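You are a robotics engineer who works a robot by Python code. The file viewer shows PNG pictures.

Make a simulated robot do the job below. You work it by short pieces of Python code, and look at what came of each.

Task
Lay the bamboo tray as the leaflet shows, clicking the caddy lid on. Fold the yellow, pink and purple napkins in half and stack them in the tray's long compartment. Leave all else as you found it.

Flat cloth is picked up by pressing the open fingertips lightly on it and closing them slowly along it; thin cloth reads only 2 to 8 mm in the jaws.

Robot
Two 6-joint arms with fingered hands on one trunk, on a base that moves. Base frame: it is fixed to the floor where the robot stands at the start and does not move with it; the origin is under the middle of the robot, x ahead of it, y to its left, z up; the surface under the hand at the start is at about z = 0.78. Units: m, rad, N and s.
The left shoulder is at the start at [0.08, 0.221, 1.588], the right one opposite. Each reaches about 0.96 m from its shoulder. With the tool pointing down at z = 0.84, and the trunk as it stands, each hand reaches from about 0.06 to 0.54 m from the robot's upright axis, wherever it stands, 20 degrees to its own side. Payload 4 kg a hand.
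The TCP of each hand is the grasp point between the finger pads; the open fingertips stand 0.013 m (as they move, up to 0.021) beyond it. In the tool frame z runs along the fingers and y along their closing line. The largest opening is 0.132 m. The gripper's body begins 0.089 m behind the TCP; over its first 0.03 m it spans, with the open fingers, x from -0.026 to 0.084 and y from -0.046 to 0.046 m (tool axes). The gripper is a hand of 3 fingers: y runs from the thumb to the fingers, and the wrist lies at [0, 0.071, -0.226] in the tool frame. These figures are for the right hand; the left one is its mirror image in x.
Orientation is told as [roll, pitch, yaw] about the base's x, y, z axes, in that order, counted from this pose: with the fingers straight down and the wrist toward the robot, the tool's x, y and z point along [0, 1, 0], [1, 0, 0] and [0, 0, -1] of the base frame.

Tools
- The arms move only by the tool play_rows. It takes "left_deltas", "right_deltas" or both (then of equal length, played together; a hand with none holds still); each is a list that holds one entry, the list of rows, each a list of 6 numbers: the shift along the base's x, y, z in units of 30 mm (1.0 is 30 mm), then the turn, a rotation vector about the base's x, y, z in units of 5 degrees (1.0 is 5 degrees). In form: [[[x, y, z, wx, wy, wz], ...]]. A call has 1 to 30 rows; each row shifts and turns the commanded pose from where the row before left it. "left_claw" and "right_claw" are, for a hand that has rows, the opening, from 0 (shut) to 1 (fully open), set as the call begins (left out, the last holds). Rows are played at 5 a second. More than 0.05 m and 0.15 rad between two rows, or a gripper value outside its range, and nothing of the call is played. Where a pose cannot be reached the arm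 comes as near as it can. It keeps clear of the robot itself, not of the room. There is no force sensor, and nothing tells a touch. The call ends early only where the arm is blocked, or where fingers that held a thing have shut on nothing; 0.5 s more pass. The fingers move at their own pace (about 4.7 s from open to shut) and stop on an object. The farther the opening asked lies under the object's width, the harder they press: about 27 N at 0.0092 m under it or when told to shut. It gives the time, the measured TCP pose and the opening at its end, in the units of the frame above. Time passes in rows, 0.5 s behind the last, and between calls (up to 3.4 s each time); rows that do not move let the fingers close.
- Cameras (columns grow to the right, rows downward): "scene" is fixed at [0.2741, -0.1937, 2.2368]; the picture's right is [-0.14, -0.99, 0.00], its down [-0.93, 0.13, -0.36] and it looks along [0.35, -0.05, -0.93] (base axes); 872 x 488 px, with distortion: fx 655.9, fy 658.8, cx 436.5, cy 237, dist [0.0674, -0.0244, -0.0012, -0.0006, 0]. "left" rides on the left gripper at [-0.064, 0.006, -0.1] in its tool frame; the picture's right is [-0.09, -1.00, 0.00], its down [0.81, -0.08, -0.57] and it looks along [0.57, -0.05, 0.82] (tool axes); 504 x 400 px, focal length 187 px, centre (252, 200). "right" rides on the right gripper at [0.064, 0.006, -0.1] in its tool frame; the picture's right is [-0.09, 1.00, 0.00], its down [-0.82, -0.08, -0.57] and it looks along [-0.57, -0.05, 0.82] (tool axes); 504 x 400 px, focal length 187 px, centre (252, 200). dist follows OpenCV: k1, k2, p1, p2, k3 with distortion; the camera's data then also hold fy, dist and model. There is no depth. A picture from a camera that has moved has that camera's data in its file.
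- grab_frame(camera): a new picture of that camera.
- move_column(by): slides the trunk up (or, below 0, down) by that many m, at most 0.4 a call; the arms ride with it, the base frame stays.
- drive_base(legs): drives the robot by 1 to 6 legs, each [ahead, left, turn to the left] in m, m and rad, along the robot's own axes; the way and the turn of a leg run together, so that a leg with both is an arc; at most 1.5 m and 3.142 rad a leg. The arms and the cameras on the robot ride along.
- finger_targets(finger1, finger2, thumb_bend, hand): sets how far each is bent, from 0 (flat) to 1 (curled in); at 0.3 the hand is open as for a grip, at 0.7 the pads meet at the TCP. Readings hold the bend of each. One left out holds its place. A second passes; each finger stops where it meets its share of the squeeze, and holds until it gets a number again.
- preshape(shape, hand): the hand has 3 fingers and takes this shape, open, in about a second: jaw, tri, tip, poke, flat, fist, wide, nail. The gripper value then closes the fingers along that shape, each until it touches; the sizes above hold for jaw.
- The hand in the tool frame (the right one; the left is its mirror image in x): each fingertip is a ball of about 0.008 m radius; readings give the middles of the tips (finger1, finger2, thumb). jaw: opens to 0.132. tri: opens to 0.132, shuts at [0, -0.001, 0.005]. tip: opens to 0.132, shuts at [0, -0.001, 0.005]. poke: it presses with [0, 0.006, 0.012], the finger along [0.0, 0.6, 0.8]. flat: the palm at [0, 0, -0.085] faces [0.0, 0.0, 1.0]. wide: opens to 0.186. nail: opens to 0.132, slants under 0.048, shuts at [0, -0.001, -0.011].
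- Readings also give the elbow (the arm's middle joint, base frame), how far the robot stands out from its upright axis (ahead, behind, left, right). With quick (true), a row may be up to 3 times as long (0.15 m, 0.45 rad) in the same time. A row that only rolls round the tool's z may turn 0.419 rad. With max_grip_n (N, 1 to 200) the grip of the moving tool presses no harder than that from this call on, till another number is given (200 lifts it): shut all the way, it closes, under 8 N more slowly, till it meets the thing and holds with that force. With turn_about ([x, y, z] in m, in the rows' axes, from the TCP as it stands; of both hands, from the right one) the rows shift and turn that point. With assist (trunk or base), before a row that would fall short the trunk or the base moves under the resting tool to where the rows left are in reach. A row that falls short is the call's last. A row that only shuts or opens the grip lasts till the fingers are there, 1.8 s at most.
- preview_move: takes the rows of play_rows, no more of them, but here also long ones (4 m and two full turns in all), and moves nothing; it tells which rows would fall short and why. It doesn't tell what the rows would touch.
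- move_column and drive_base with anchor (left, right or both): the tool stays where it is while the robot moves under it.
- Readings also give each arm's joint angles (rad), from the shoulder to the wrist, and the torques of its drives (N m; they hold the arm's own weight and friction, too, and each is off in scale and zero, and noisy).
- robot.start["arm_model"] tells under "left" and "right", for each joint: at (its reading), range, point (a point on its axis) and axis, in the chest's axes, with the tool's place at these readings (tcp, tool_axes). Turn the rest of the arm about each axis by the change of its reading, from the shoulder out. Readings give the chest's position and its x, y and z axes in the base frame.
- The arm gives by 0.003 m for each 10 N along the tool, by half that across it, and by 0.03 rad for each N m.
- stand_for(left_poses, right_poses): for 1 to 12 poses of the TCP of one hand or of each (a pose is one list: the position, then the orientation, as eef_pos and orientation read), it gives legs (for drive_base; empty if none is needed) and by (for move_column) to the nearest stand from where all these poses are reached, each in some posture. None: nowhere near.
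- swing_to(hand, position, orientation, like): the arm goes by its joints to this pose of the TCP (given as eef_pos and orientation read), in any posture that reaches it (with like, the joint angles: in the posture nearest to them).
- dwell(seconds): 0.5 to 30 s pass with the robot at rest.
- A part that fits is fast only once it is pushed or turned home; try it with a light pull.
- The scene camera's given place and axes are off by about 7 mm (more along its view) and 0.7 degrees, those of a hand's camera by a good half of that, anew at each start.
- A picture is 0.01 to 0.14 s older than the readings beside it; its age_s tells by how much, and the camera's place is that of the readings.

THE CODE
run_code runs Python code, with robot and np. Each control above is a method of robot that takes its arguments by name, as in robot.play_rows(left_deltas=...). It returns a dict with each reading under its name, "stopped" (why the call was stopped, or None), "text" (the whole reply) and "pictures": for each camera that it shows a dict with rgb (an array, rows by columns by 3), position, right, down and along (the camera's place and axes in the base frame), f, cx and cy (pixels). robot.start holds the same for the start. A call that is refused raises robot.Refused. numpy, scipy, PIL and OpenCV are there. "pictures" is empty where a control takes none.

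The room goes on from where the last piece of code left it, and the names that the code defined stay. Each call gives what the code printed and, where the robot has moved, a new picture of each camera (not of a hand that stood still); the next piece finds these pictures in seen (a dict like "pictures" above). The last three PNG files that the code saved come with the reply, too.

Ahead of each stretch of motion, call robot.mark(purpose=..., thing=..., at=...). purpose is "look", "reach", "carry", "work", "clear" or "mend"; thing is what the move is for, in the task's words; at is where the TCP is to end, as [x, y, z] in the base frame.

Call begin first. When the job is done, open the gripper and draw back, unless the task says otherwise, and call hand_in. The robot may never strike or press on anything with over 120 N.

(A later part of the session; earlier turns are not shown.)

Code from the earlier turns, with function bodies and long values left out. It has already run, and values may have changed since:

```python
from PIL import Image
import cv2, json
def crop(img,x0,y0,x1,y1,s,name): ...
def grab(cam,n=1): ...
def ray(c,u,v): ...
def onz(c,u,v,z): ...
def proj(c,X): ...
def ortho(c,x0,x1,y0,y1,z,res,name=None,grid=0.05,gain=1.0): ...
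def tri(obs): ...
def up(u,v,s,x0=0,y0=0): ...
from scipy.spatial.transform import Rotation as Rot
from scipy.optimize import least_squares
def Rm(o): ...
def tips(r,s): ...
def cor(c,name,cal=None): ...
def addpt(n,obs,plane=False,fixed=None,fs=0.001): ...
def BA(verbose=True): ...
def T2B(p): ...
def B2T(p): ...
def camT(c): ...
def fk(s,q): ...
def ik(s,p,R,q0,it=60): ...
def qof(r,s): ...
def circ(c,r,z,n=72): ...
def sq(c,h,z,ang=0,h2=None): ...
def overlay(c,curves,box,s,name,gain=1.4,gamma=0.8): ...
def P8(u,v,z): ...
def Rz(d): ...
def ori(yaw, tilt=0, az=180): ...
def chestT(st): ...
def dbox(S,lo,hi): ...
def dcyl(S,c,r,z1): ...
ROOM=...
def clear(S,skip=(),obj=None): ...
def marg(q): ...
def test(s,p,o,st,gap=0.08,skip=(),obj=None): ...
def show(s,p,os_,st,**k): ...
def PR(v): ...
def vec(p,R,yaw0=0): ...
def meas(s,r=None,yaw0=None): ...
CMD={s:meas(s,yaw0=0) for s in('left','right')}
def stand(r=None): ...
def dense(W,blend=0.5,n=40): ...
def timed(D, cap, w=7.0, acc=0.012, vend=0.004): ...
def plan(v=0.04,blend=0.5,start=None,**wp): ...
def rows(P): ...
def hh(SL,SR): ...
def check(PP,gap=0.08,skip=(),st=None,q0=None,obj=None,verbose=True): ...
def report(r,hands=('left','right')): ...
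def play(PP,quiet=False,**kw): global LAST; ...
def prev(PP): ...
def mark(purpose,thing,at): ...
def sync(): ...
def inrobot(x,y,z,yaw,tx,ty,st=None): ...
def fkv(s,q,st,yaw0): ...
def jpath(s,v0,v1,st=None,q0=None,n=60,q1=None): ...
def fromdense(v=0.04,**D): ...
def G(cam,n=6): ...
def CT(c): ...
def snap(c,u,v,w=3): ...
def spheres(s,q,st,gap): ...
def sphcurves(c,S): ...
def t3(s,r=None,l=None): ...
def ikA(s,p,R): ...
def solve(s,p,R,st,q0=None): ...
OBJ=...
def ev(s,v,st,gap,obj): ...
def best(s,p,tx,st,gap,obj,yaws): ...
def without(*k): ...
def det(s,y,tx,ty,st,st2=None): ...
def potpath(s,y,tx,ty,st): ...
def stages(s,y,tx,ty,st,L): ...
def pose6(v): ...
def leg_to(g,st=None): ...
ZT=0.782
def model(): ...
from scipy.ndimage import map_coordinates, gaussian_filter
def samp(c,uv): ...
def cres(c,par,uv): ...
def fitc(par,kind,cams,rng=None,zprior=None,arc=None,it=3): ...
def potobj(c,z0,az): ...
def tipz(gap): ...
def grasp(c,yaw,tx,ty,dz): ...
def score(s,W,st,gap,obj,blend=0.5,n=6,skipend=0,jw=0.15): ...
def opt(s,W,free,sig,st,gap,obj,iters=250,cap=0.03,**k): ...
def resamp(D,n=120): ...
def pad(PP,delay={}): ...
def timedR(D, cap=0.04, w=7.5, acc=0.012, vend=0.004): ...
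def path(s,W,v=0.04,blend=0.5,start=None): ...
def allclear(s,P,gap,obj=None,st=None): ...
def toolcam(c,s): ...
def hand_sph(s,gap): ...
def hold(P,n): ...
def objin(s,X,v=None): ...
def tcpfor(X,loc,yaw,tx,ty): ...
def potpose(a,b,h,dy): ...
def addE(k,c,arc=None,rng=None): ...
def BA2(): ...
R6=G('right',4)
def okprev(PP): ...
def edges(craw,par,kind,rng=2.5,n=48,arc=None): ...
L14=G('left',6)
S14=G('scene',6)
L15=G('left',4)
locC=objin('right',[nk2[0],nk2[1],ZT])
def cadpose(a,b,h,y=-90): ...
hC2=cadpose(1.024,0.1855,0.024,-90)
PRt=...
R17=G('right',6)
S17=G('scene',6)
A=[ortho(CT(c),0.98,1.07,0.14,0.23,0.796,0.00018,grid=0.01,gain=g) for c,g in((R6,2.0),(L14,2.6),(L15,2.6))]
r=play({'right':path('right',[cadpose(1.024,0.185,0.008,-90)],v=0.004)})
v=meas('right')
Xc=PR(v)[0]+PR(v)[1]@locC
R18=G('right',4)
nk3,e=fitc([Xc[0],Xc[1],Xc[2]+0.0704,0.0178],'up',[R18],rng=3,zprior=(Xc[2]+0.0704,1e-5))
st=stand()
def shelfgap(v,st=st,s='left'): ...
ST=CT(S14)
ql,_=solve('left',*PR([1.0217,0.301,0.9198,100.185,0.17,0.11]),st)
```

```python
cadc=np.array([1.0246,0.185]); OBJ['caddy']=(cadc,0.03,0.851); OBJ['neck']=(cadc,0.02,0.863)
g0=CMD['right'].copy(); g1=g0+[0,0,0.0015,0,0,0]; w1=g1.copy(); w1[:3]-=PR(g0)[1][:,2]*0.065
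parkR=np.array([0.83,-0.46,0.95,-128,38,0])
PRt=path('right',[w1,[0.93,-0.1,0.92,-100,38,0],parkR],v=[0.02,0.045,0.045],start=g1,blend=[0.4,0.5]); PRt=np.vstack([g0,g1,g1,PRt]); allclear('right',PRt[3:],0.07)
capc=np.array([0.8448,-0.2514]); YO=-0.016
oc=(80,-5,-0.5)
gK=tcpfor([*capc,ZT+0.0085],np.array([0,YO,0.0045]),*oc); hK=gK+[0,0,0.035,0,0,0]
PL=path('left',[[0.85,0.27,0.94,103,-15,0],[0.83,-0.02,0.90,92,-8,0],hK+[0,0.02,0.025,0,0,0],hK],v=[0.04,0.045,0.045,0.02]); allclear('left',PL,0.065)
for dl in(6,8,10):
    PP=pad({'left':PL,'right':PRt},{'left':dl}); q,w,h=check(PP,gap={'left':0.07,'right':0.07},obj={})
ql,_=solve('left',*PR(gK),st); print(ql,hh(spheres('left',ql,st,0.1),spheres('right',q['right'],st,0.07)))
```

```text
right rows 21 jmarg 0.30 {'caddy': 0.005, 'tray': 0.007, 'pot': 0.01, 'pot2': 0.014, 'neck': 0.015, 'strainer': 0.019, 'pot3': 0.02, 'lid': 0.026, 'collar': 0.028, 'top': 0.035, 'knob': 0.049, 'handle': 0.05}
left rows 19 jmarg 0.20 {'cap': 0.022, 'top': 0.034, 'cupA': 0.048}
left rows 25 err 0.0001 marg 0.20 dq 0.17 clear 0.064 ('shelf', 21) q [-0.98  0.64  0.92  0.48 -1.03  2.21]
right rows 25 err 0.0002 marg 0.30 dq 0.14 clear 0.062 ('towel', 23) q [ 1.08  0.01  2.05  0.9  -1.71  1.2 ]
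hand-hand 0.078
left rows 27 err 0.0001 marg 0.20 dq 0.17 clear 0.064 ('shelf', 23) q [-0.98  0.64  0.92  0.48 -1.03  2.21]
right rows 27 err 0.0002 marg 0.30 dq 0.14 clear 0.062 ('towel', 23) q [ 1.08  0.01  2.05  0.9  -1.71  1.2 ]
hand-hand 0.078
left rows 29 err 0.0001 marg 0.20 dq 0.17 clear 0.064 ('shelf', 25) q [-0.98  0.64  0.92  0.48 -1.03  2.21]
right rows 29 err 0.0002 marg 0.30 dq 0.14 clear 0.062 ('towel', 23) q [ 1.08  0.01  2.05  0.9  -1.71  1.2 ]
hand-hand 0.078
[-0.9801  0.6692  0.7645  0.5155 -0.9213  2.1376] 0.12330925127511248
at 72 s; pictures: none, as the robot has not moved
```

```python
PP=pad({'left':PL,'right':PRt},{'left':6})
if okprev(PP):
    mark('reach','caddy lid',gK)
    r=robot.finger_targets(finger1=0.635,finger2=0.635,thumb_bend=0.42,hand='left'); LAST=r; print(r['left_fingertips'],r['left_bend'])
    r=play(PP,right_claw=0.53); print(r['left_fingertips'],r['left_bend'])
```

```text
[[-0.0126, 0.0207, 0.0064], [0.012, 0.0215, 0.0047], [0.0005, -0.0544, 0.005]] [0.62, 0.62, 0.42]
left T [ 0.8474 -0.2355  0.8285 79.9997 -4.9847 -0.4016] d [ 0.0002  0.0001 -0.0016 -0.0003  0.0153  0.0984] gap 0.0608 q [-0.98  0.63  0.94  0.48 -1.03  2.21]
right T [   0.831    -0.4607    0.9495 -127.8695   38.2162   -0.1236] d [ 0.001  -0.0007 -0.0005  0.1305  0.2162 -0.1236] gap 0.0692 q [ 1.08  0.    2.06  0.91 -1.7   1.2 ]
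t 79.7 stopped None stand [ 0.43   0.108 -0.025  1.375]
[[-0.0125, 0.0196, 0.0045], [0.0128, 0.0207, 0.0045], [0.0005, -0.0544, 0.005]] [0.63, 0.63, 0.42]
at 80 s; pictures: scene, right, left
```

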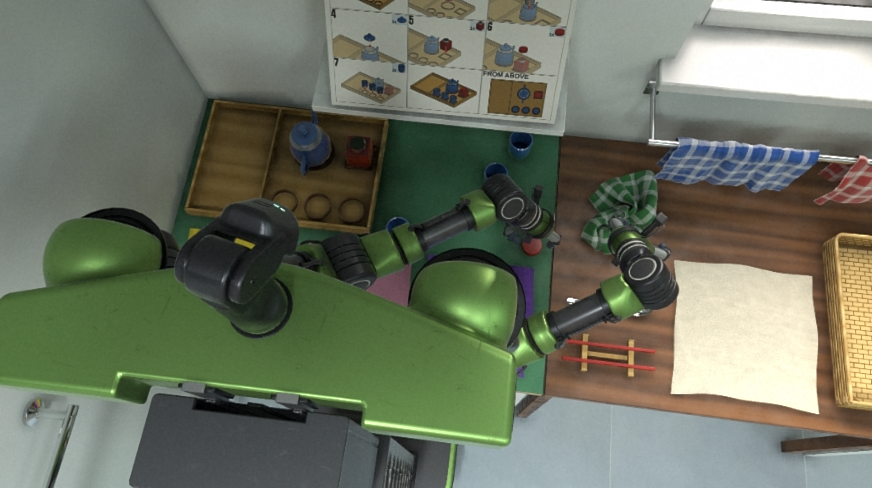

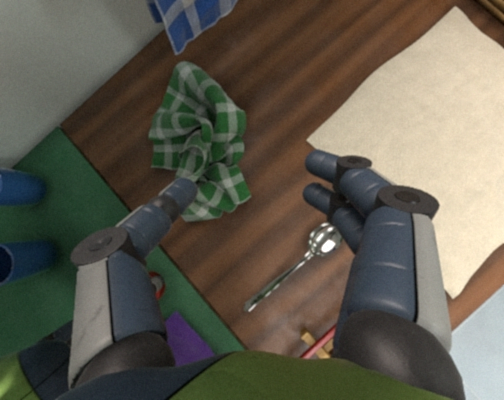

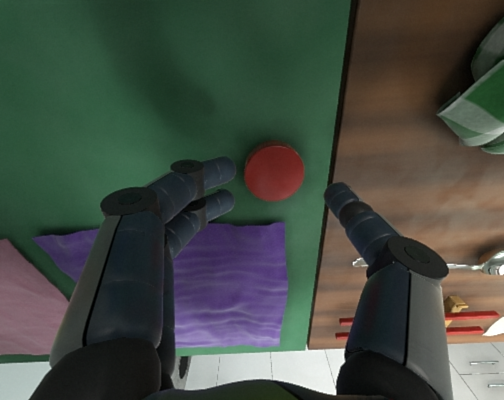

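```python
report(LAST)
L19=G('left',6); S19=G('scene',6); LT19=CT(L19)
cp,e=fitc([0.8448,-0.2514,0.793,0.0238],'red',[L19],rng=3,zprior=(0.793,1e-5),arc=(95,265)); print(cp,e)
C=[circ(capc,0.0236,0.794),circ(capc,0.0236,ZT)]
overlay(LT19,C,(225,125,325,215),10,'a.png',1.6)
overlay(CT(S19),[circ(cadc,0.0178,0.862),sq(cadc,0.0272,0.849),sq([1.024,0.1845],0.034,0.797)],(335,125,390,185),14,'b.png',1.8)
```

```text
left T [ 0.8474 -0.2355  0.8285 79.9997 -4.9847 -0.4016] d [ 0.0002  0.0001 -0.0016 -0.0003  0.0153  0.0984] gap 0.0608 q [-0.98  0.63  0.94  0.48 -1.03  2.21]
right T [   0.831    -0.4607    0.9495 -127.8695   38.2162   -0.1236] d [ 0.001  -0.0007 -0.0005  0.1305  0.2162 -0.1236] gap 0.0692 q [ 1.08  0.    2.06  0.91 -1.7   1.2 ]
t 79.7 stopped None stand [ 0.43   0.108 -0.025  1.375]
[ 0.8438 -0.2521  0.793   0.0235] [(48, 0.1)]
at 80 s; pictures: a.png, b.png
```

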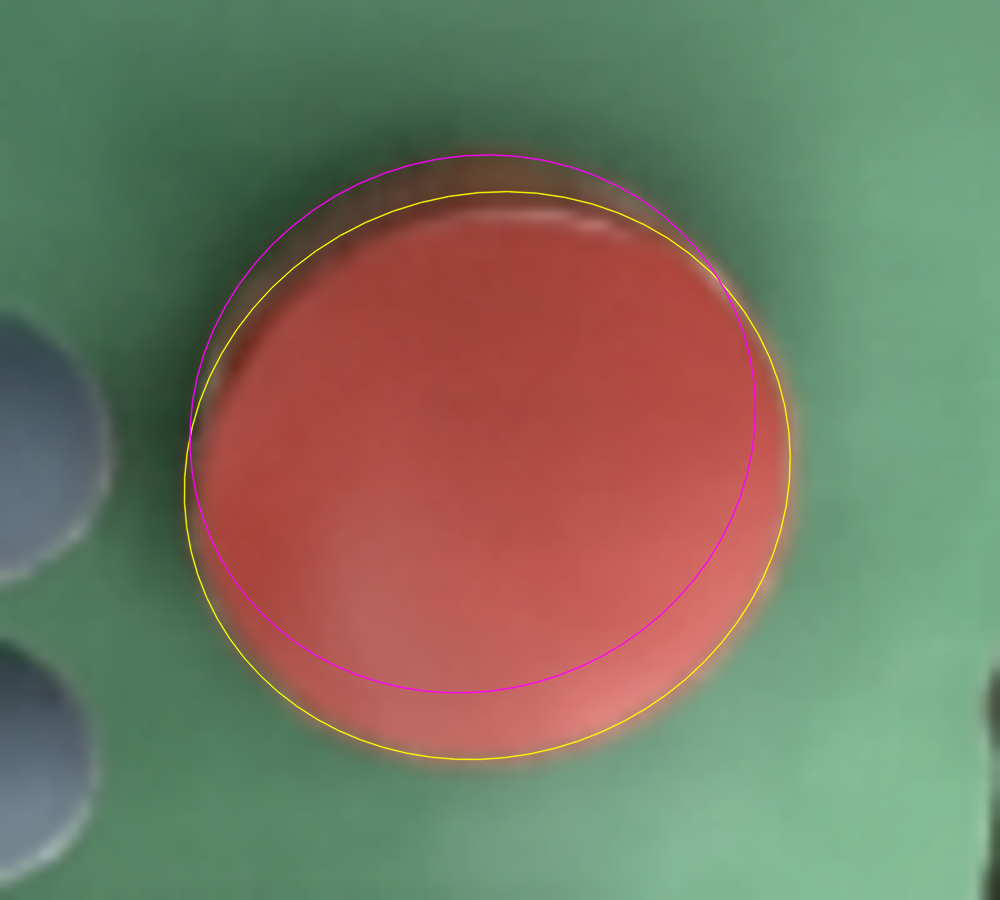

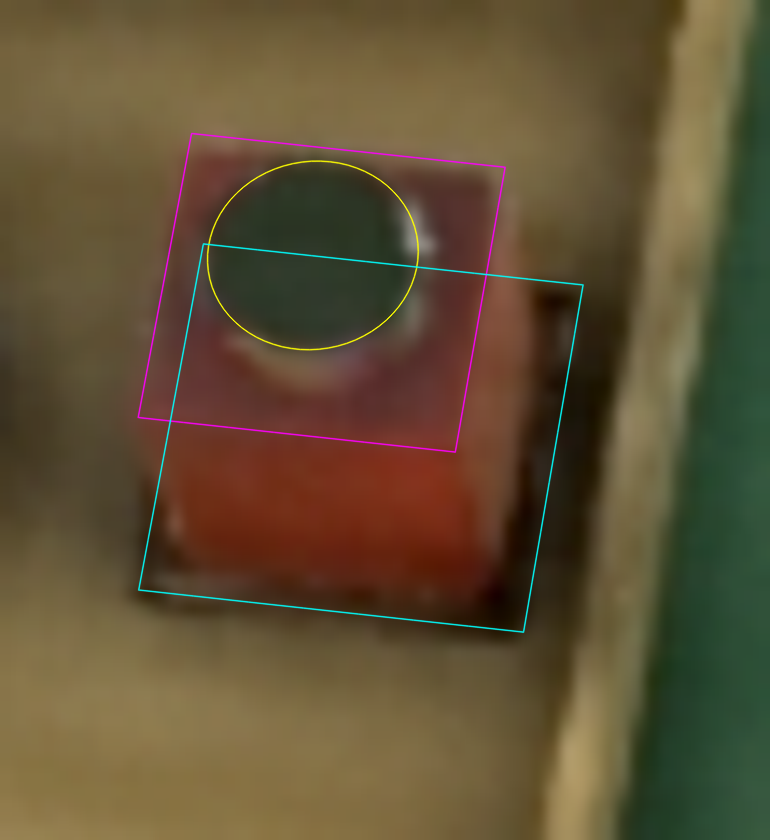

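```python
capc=np.array([0.8445,-0.2519])
gK=tcpfor([*capc,ZT+0.0085],np.array([0,YO,0.0045]),*oc)+[0,0,0.0012,0,0,0]
r=play({'left':path('left',[gK],v=0.008)},max_grip_n=28); print(r['left_joint torques'],r['left_fingertips'])
r=robot.finger_targets(finger1=0.72,finger2=0.72,thumb_bend=0.505,hand='left'); LAST=r; report(r,['left']); print(r['left_fingertips'],r['left_bend'],r['left_joint torques'])
L20=G('left',4)
overlay(CT(L20),[circ(capc,0.0236,0.7945),circ(capc,0.0236,ZT)],(190,130,370,250),7,'a.png',1.6)
```

```text
left T [ 0.8466 -0.2363  0.7953 79.9997 -4.9847 -0.4016] d [-0.0003 -0.0002 -0.001  -0.0003  0.0153  0.0984] gap 0.0608 q [-0.98  0.65  0.79  0.51 -0.93  2.14]
t 81.7 stopped None stand [ 0.43   0.108 -0.025  1.375]
[-0.19, 19.44, 0.62, 9.67, 0.28, 0.21, 0.23] [[-0.0125, 0.0196, 0.0045], [0.0125, 0.0194, 0.0044], [0.0005, -0.0544, 0.005]]
left T [ 0.846  -0.2375  0.7963 80.0047 -4.9847 -0.2868] d [-0.0009 -0.0014 -0.      0.0047  0.0153  0.2132] gap 0.0408 q [-0.98  0.65  0.8   0.51 -0.93  2.15]
t 83.0 stopped None stand [ 0.43   0.107 -0.025  1.375]
[[-0.0118, 0.0117, 0.0057], [0.0123, 0.0115, 0.006], [-0.0008, -0.0429, 0.0034]] [0.67, 0.67, 0.48] [1.33, 18.3, 0.46, 8.02, -0.06, 0.0, 0.13]
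at 83 s; pictures: scene, left, a.png
```

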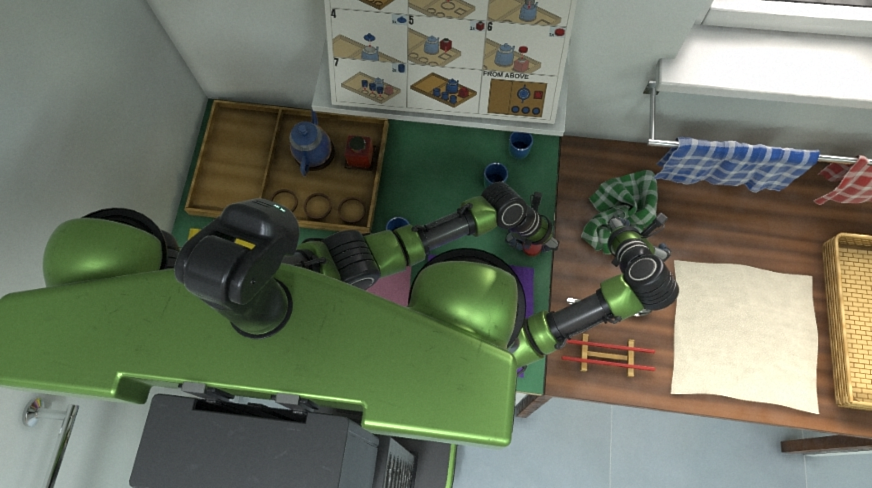

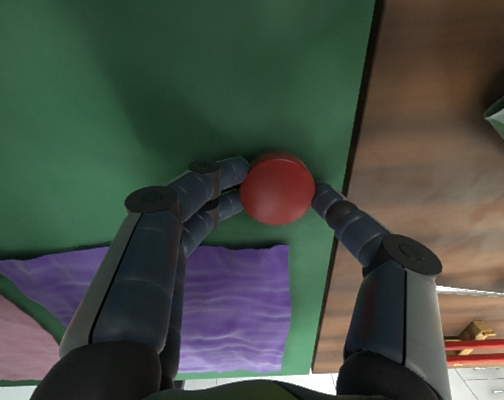

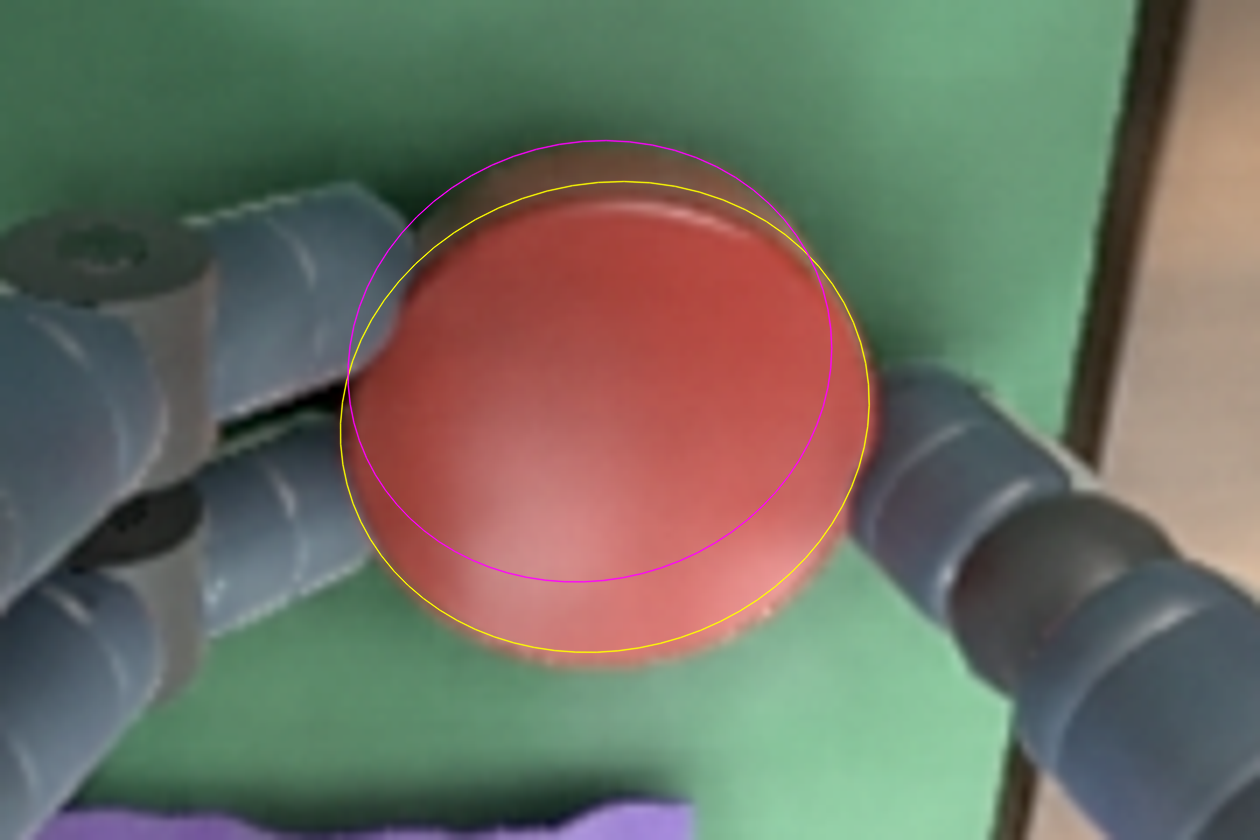

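```python
cp,e=fitc([0.8435,-0.2529,0.7935,0.0236],'red',[L20],rng=3,zprior=(0.7935,1e-5),arc=(115,235)); print(cp,e)
v0=meas('left'); locK=objin('left',[0.8436,-0.2526,ZT]); print(locK, 'tips centre',PR(v0)[0]+PR(v0)[1]@[0,-0.0143,0.0046])
OBJ.pop('cap',None)
def cappose(a,b,z,y=80,dtx=0,dty=0): return tcpfor([a,b,z],locK,y,oc[1]+dtx,oc[2]+dty)
def hand_sph2(s,yf,yt):
    A=hand_sph(s,2*(yf-0.0085)); B=hand_sph(s,2*(yt-0.0085)); A[10:15]=B[10:15]; return A
_hs=hand_sph
def hand_sph(s,gap):
    if isinstance(gap,tuple):
        A=_hs(s,2*(gap[0]-0.0085)); B=_hs(s,2*(gap[1]-0.0085)); A[10:15]=B[10:15]; return A
    return _hs(s,gap)
GK=(0.0116,0.043)
hK2=cappose(1.0246,0.185,0.867,80,0,2)
Wk=[cappose(0.843,-0.245,0.835),cappose(0.83,-0.05,0.865,92,-4),cappose(0.85,0.17,0.868,100,-6,3),cappose(0.95,0.195,0.869,90,-2,4),hK2]
PL=path('left',Wk,v=[0.018,0.04,0.04,0.03,0.015]); allclear('left',PL,GK)
Xk=np.array([PR(v)[0]+PR(v)[1]@locK for v in PL])
for v,x in zip(PL,Xk): print(x.round(3),shelfgap(v),end=' | ')
cupB=np.array([0.998,-0.1496]); cupC=np.array([1.0927,-0.2008]); cupA=np.array([0.8335,0.062])
hB=grasp([*cupB,0.821],-100,30,0,0.065)
PRt=path('right',[hB],v=0.035); allclear('right',PRt,0.075)
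PP=pad({'left':PL,'right':PRt},{'right':10}); q,w,h=check(PP,gap={'left':GK,'right':0.075},obj={})
```

```text
[ 0.8422 -0.2531  0.7935  0.0239] [(48, 0.09)]
[ 0.0009 -0.0153  0.0142] tips centre [ 0.8439 -0.2516  0.7916]
left rows 24 jmarg 0.23 {'top': 0.0, 'neck': 0.007, 'shelf': 0.013, 'caddy': 0.015, 'lid': 0.028, 'cupA': 0.029, 'strainer': 0.032, 'collar': 0.034, 'pot3': 0.036, 'knob': 0.037, 'brL': 0.038, 'pot2': 0.039, 'back': 0.041, 'pot': 0.044}
[ 0.845 -0.251  0.782] (0.1135, 29, 0.73) | [ 0.844 -0.25   0.792] (0.1048, 29, 0.79) | [ 0.844 -0.248  0.809] (0.0902, 29, 0.8) | [ 0.843 -0.238  0.823] (0.0801, 28, 0.76) | [ 0.842 -0.223  0.831] (0.0748, 28, 0.73) | [ 0.84  -0.201  0.839] (0.0727, 28, 0.7) | [ 0.838 -0.168  0.847] (0.0745, 28, 0.66) | [ 0.835 -0.129  0.853] (0.0801, 28, 0.63) | [ 0.834 -0.09   0.858] (0.0861, 28, 0.63) | [ 0.834 -0.051  0.861] (0.0914, 28, 0.63) | [ 0.835 -0.012  0.864] (0.0943, 27, 0.64) | [0.837 0.027 0.866] (0.0966, 27, 0.56) | [0.841 0.066 0.867] (0.0984, 27, 0.5) | [0.847 0.105 0.867] (0.0975, 27, 0.45) | [0.857 0.14  0.868] (0.0941, 27, 0.44) | [0.873 0.165 0.868] (0.0885, 35, 0.46) | [0.896 0.181 0.868] (0.0682, 43, 0.41) | [0.924 0.187 0.869] (0.0394, 42, 0.35) | [0.945 0.19  0.869] (0.0229, 42, 0.31) | [0.959 0.191 0.869] (0.0214, 42, 0.29) | [0.973 0.191 0.868] (0.021, 42, 0.28) | [0.988 0.19  0.868] (0.0192, 42, 0.26) | [1.001 0.188 0.868] (0.0166, 42, 0.25) | [1.015 0.186 0.867] (0.0142, 42, 0.24) | [1.025 0.185 0.867] (0.0127, 42, 0.24) | right rows 13 jmarg 0.30 {'cupB': 0.036}
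left rows 24 err 0.0000 marg 0.23 dq 0.16 clear 0.013 ('shelf', 24) q [-0.1   0.39  1.47  0.75 -1.77  1.65]
right rows 24 err 0.0001 marg 0.30 dq 0.09 clear 0.059 ('towel', 12) q [ 0.24 -0.08  1.98  0.73 -1.46  1.4 ]
hand-hand 0.118
at 83 s; pictures: none, as the robot has not moved
```

```python
Wk=[cappose(0.843,-0.245,0.835),cappose(0.83,-0.05,0.865,92,-4),cappose(0.85,0.17,0.868,98,-5,3),cappose(0.925,0.19,0.869,88,-2,3),cappose(0.975,0.188,0.869,80,0,2.5)]
PL=path('left',Wk,v=[0.018,0.04,0.04,0.03,0.02]); allclear('left',PL,GK)
PP=pad({'left':PL,'right':PRt},{'right':8}); q,w,h=check(PP,gap={'left':GK,'right':0.075},obj={})
if max(x['err'] for x in w.values())<0.001 and w['left']['clear'][0]>0.011 and h>0.04 and okprev(PP):
    mark('carry','caddy lid',cappose(1.0246,0.185,0.856)); r=play(PP,right_claw=0.57); print(r['left_fingertips'])
    L21=G('left',6);S21=G('scene',6)
    v=meas('left'); Xk=PR(v)[0]+PR(v)[1]@locK; print(Xk)
    nk4,e=fitc([*cadc,0.862,0.0178],'up',[L21],rng=3,zprior=(0.862,1e-5)); print('neck',nk4,e)
    overlay(CT(L21),[circ(cadc,0.0178,0.862),sq(cadc,0.0272,0.849),circ(Xk,0.0236,Xk[2]+0.0125),circ(Xk,0.0236,Xk[2])],(195,40,365,245),5,'a.png',2.6)
    overlay(CT(S21),[circ(Xk,0.0236,Xk[2]+0.0125)],(260,60,400,200),7,'b.png',1.6)
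```

```text
left rows 21 jmarg 0.19 {'top': 0.0, 'shelf': 0.015, 'neck': 0.02, 'caddy': 0.022, 'cupA': 0.028, 'lid': 0.036, 'strainer': 0.04, 'collar': 0.042, 'pot3': 0.043, 'knob': 0.046, 'pot2': 0.046}
left rows 21 err 0.0000 marg 0.19 dq 0.16 clear 0.015 ('shelf', 21) q [-0.1   0.26  1.67  0.77 -1.82  1.7 ]
right rows 21 err 0.0001 marg 0.30 dq 0.09 clear 0.059 ('towel', 10) q [ 0.24 -0.08  1.98  0.73 -1.46  1.4 ]
hand-hand 0.118
left T [ 0.9771  0.2029  0.8804 80.2814 -4.9825  2.1226] d [-0.0004 -0.0008 -0.0023  0.2814  0.0175  0.1226] gap 0.0408 q [-0.1   0.25  1.67  0.77 -1.81  1.7 ]
right T [  0.9672  -0.1446   0.8771 -99.8231  30.0229   0.18  ] d [ 0.0013 -0.0006 -0.0002  0.1769  0.0229  0.18  ] gap 0.0744 q [ 0.24 -0.08  1.98  0.74 -1.47  1.39]
t 88.6 stopped None stand [ 0.43   0.109 -0.025  1.375]
[[-0.0117, 0.0149, 0.0076], [0.0127, 0.0141, 0.007], [-0.0002, -0.0415, 0.0042]]
[0.9747 0.1872 0.8668]
neck [1.0249 0.1842 0.862  0.0182] [(48, 0.1)]
at 89 s; pictures: scene, right, left, a.png, b.png
```

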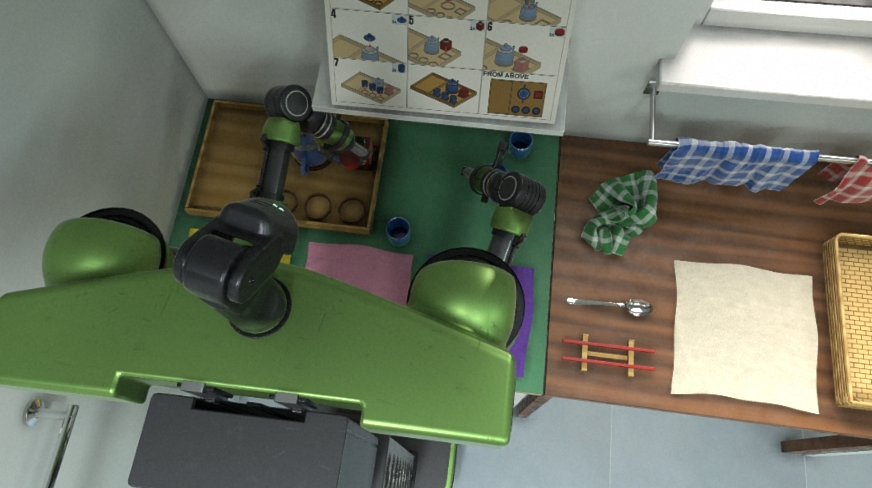

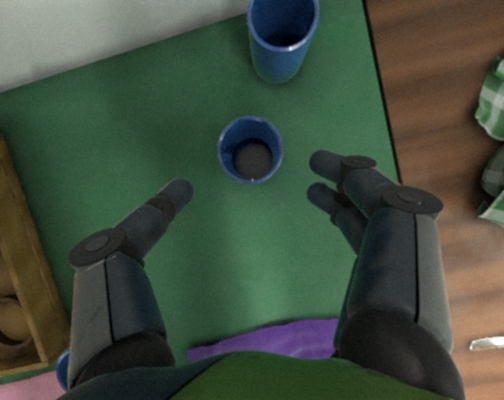

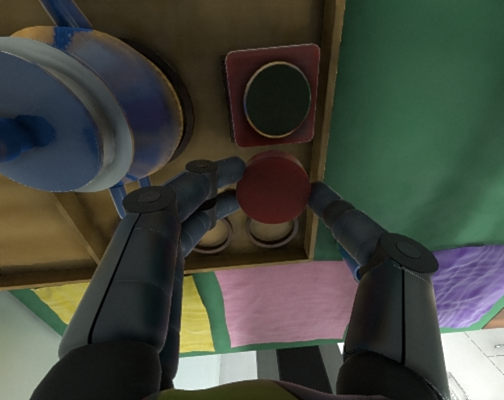

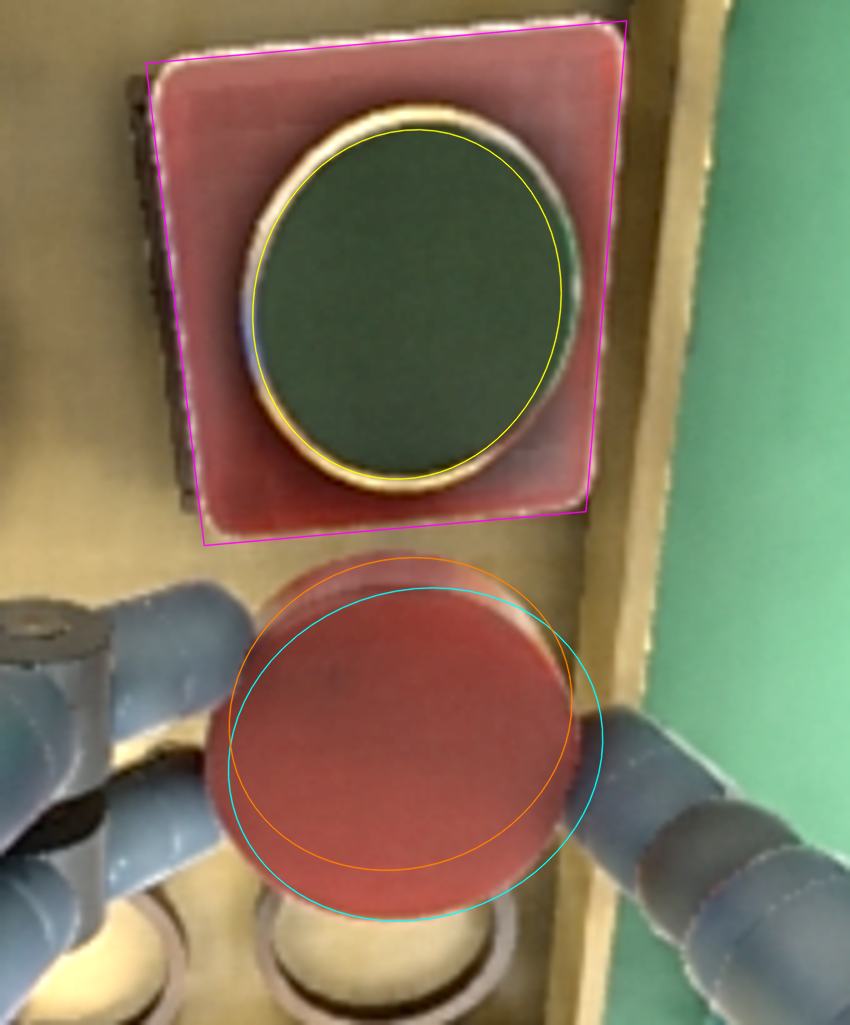

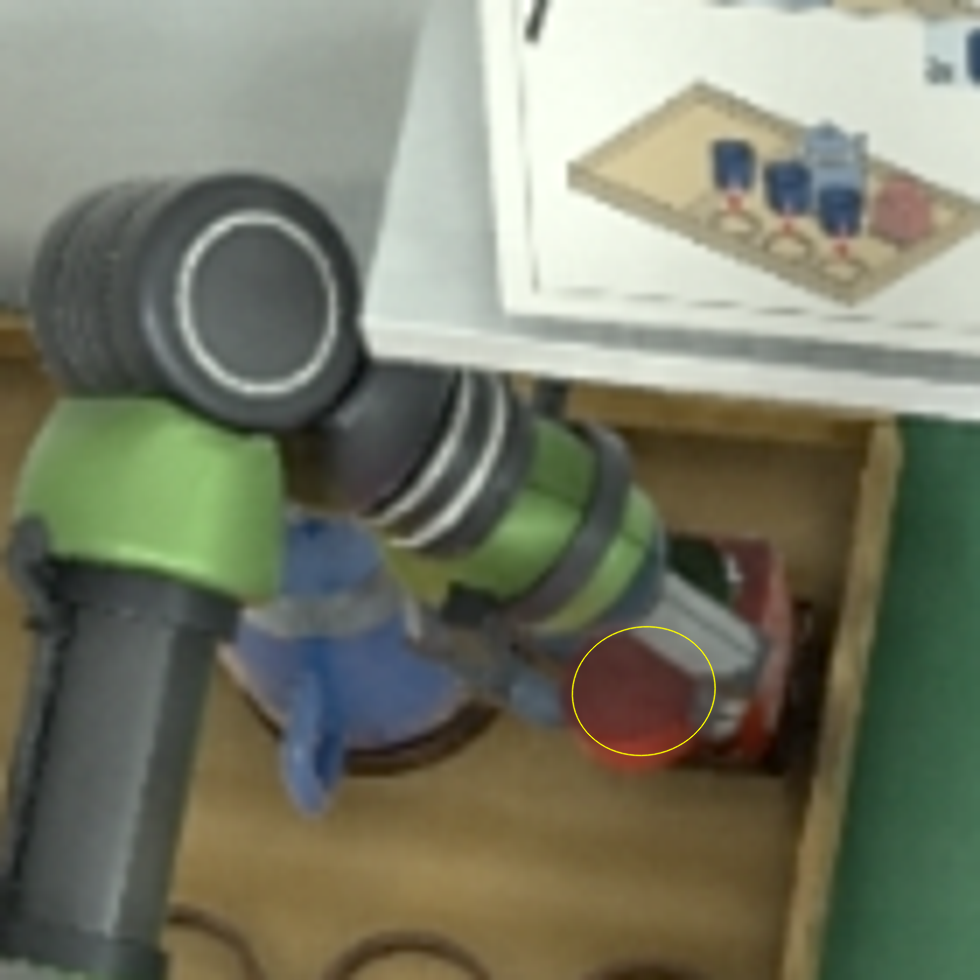

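```python
overlay(CT(L21),[],(225,140,325,235),11,'a.png',3.0)
overlay(CT(L20),[],(225,140,325,235),11,'b.png',1.7)
overlay(CT(S21),[],(333,140,380,180),22,'c.png',2.0)
```

```text
at 89 s; pictures: a.png, b.png, c.png
```

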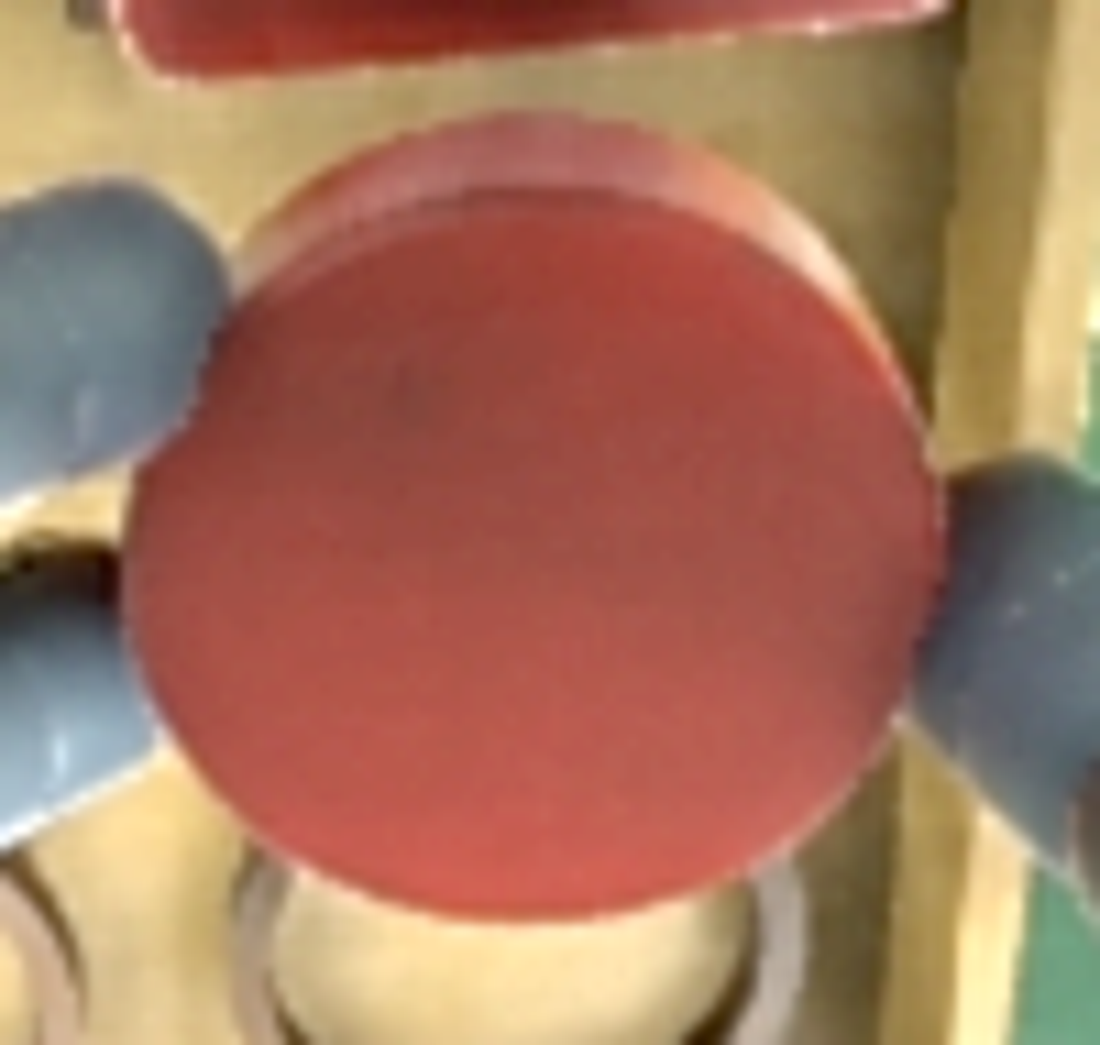

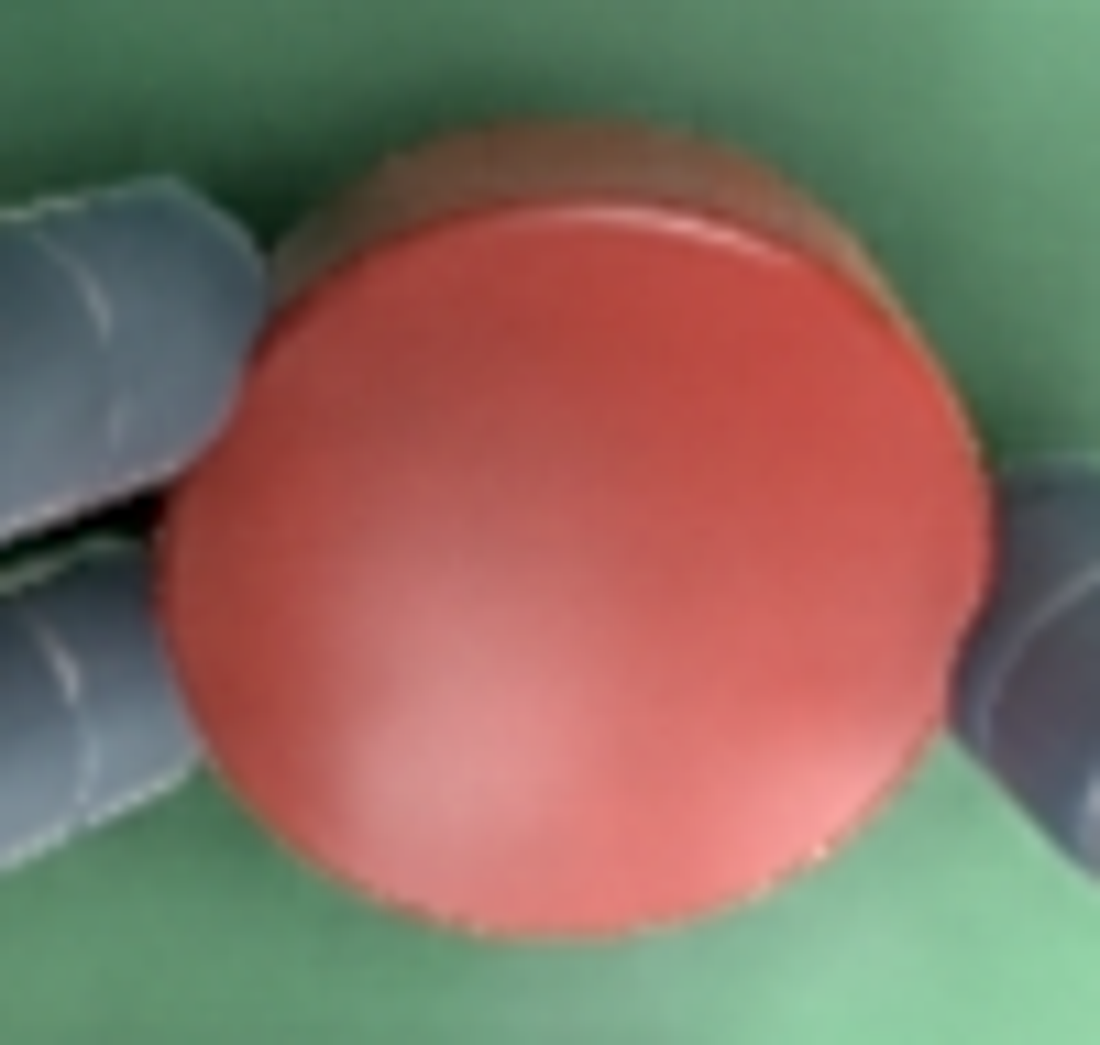

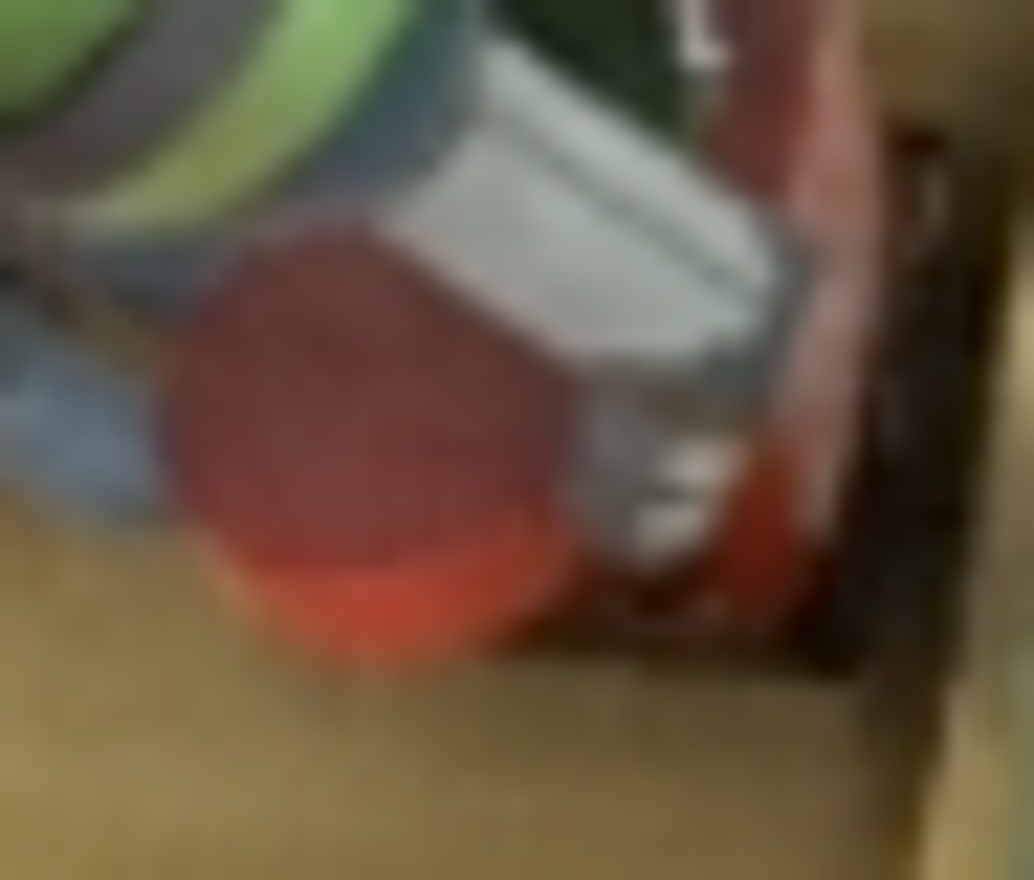

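```python
def capmodel(x,R,H):
    n=Rot.from_rotvec([x[3],x[4],0]).as_matrix(); t=np.linspace(0,2*np.pi,360)
    c=np.stack([np.cos(t),np.sin(t),0*t],1)
    return x[:3]+(c*R+[0,0,H])@n.T, x[:3]+(c*R)@n.T
def sd(poly,pts): 
    P=(poly*100).astype(np.float32).reshape(-1,1,2)
    return np.array([cv2.pointPolygonTest(P,(float(p[0]*100),float(p[1]*100)),True)/100 for p in pts])
def silh(c,x,R,H,excl):
    T,B=capmodel(x,R,H); uv=np.vstack([proj(CT(c),T),proj(CT(c),B)]).astype(np.float32); hull=cv2.convexHull(uv)[:,0].astype(float); cen=hull.mean(0); out=[]
    for a in np.arange(0,360,6):
        if any(lo<=a<=hi for lo,hi in excl): continue
        d=np.array([np.cos(np.radians(a)),-np.sin(np.radians(a))]); rr=np.arange(15,55,0.1); inside=sd(hull,cen+rr[::5,None]*d); r0=rr[::5][np.abs(inside).argmin()]
        s=r0+np.arange(-5,5,0.1); v=samp(c,cen+s[:,None]*d); sig=v[:,1]/(v[:,0]+v[:,1]+1e-3); g=np.gradient(gaussian_filter(sig,4)); out.append(cen+s[g.argmax()]*d)
    return np.array(out)
def fitcap(c,x0,R,H,excl,inner,free=(0,1,2,3,4),RH=False):
    x=np.array(x0,float); cc=CT(c)
    for it in range(2):
        pts=silh(c,x,R,H,excl)
        def f(y):
            xx=x.copy(); xx[list(free)]=y[:len(free)]; r_,h_=(y[-2],y[-1]) if RH else (R,H)
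            T,B=capmodel(xx,r_,h_); uv=np.vstack([proj(cc,T),proj(cc,B)]).astype(np.float32)
            return np.r_[sd(cv2.convexHull(uv)[:,0],pts),sd(proj(cc,T),inner)]
        y0=np.r_[x[list(free)],[R,H] if RH else []]
        s=least_squares(f,y0,diff_step=None,jac=lambda y:np.stack([(f(y+e*(2e-4 if (i<len([k for k in free if k<3]) or i>=len(free)) else 5e-3))-f(y))/(2e-4 if (i<len([k for k in free if k<3]) or i>=len(free)) else 5e-3) for i,e in enumerate(np.eye(len(y)))],1),loss='cauchy',f_scale=0.4,x_scale='jac')
        x[list(free)]=s.x[:len(free)]
        if RH: R,H=s.x[-2:]
    print(x[:3],np.degrees(x[3:]),R,H,'res',np.median(np.abs(s.fun)).round(2)); return x,R,H
in19=[up(u,v,10,225,125) for u,v in[(300,270),(400,217),(500,203),(600,213),(680,245)]]
in20=[up(u,v,11,225,140) for u,v in[(330,272),(400,232),(500,203),(600,196),(700,210),(800,246),(870,300)]]
in21=[up(u,v,11,225,140) for u,v in[(280,285),(350,232),(450,193),(550,183),(650,193),(750,232),(830,295),(885,365)]]
x19,Rk,Hk=fitcap(L19,[0.8445,-0.252,ZT,0,0],0.0236,0.0125,[],in19,free=(0,1),RH=True)
fitcap(L19,x19,Rk,Hk,[],in19)
x20,_,_=fitcap(L20,[0.843,-0.2526,ZT,0,0],Rk,Hk,[(135,225),(320,360),(0,12)],in20)
x21,_,_=fitcap(L21,[0.9747,0.189,0.8668,-0.05,0],Rk,Hk,[(135,225),(325,360),(0,12)],in21)
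T,B=capmodel(x21,Rk,Hk); overlay(CT(L21),[T,B],(225,140,325,235),9,'a.png',3.0); overlay(CT(S21),[T,B],(333,140,380,180),20,'c.png',2.0)
```

```text
[ 0.8455 -0.2515  0.782 ] [0. 0.] 0.023145711358584682 0.015050721873810863 res 0.19
[ 0.8456 -0.2518  0.7821] [-2.2939 -0.3626] 0.023145711358584682 0.015050721873810863 res 0.14
[ 0.8452 -0.2524  0.7836] [-2.8408 -0.0857] 0.023145711358584682 0.015050721873810863 res 0.15
[0.975  0.1889 0.8642] [-6.6091  2.5356] 0.023145711358584682 0.015050721873810863 res 0.16
at 89 s; pictures: a.png, c.png
```

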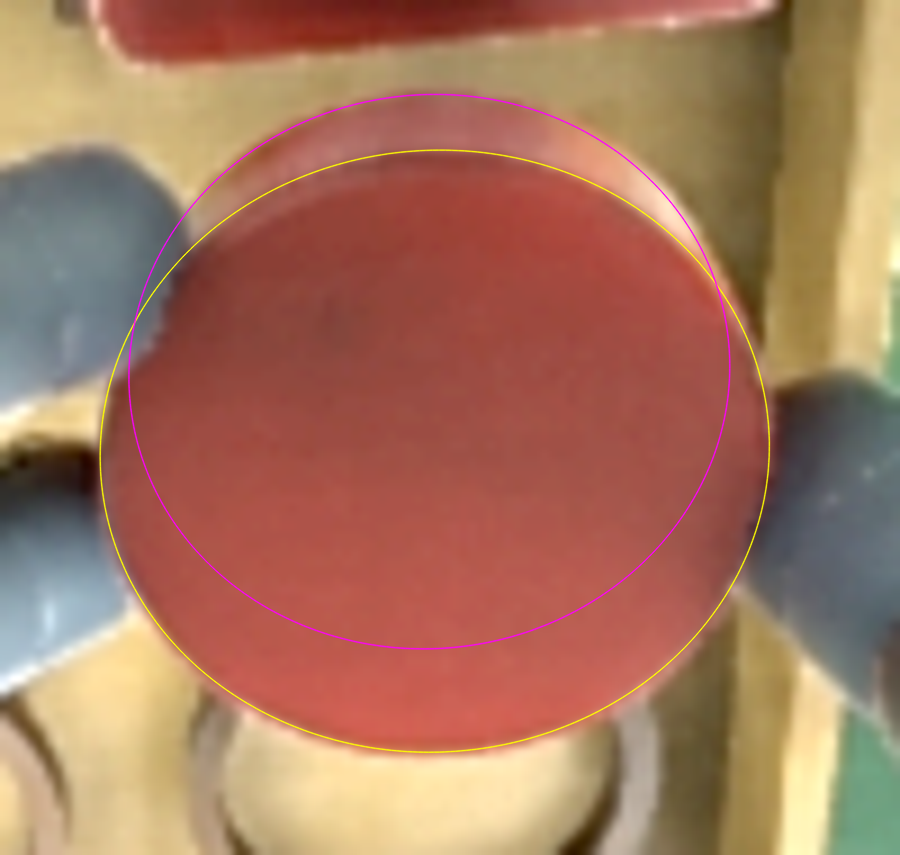

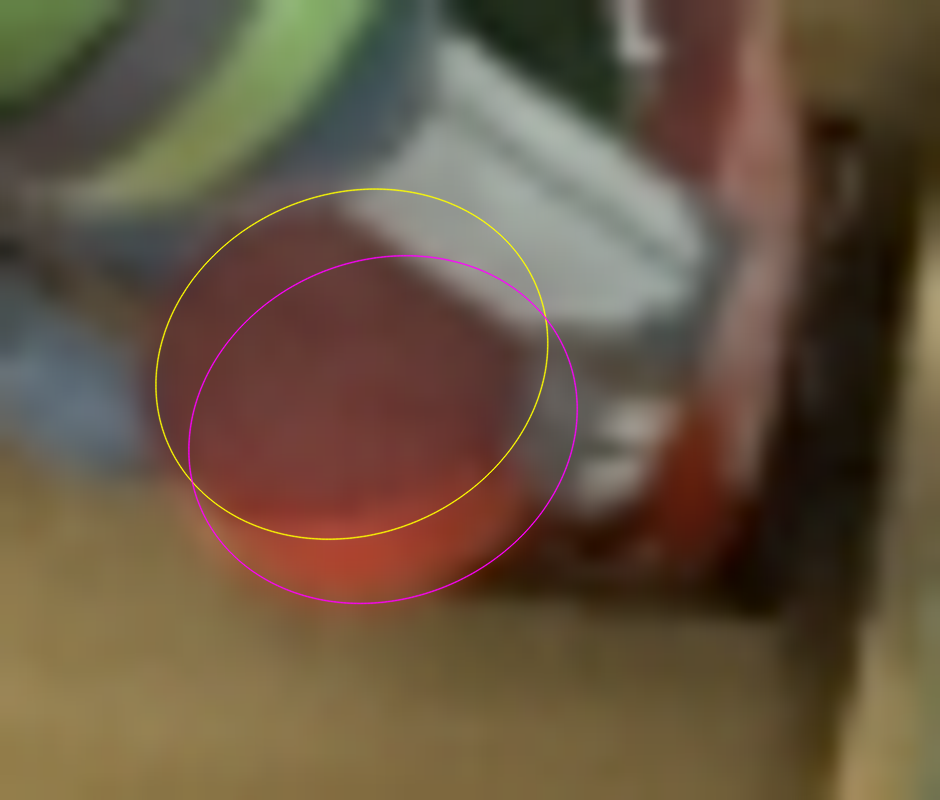

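```python
def wristframe(s,v,st):
    q,_=solve(s,*PR(v),st); c,Rc=chestT(st); p,R,pts,axs=fk(s,q); a=Rc@axs[4]; a=a*np.sign(a[2]); return Rc@pts[4]+c,a
def ring3(c,a,r):
    e1=np.cross(a,[1,0,0]); e1/=np.linalg.norm(e1); e2=np.cross(a,e1); t=np.linspace(0,2*np.pi,72)[:,None]; return c+r*(np.cos(t)*e1+np.sin(t)*e2)
st=stand(); vnow=meas('left'); wc,wa=wristframe('left',vnow,st); print(wc,wa)
C=[ring3(wc+wa*0.040,wa,0.0235),ring3(wc+wa*0.036,wa,0.037),ring3(wc-wa*0.036,wa,0.037),np.array([[0.9395,0.2208,1.1388]]),np.array([[0.9403,0.2198,1.1565]])]
overlay(CT(S21),C,(255,75,340,150),13,'a.png',1.7)
def realgap(v,h=0.042,r=0.038):
    wc,wa=wristframe('left',v,st); P=np.vstack([ring3(wc+wa*h,wa,x) for x in np.linspace(0.001,r-0.003,8)]+[ring3(wc+wa*(h-0.003),wa,r)]); return dbox(np.c_[P,np.zeros(len(P))],*ROOM['shelf']).min()
print(realgap(vnow),shelfgap(vnow))
locK=objin('left',[0.975,0.1889,0.8640]); print(locK)
for tx,ty in[(-5,2.1),(-7,2.1),(-7,0.5),(-7,-1)]:
    print(tx,ty,[round(realgap(tcpfor([1.0249,0.1842,z],locK,y,tx,ty)),4) for z in(0.867,0.860,0.851) for y in(80,72)])
```

```text
[0.9712 0.2839 1.1023] [-0.3076 -0.6937  0.6513]
0.020750947871607823 (0.016, 42, 0.2)
[ 0.0012 -0.0135  0.0169]
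-5 2.1 [np.float64(0.0158), np.float64(0.0156), np.float64(0.0203), np.float64(0.0202), np.float64(0.0265), np.float64(0.0265)]
-7 2.1 [np.float64(0.0174), np.float64(0.018), np.float64(0.0219), np.float64(0.0226), np.float64(0.0281), np.float64(0.0289)]
-7 0.5 [np.float64(0.0106), np.float64(0.0114), np.float64(0.0151), np.float64(0.016), np.float64(0.0213), np.float64(0.0222)]
-7 -1 [np.float64(0.0043), np.float64(0.0053), np.float64(0.0089), np.float64(0.0098), np.float64(0.015), np.float64(0.0161)]
at 89 s; pictures: a.png
```

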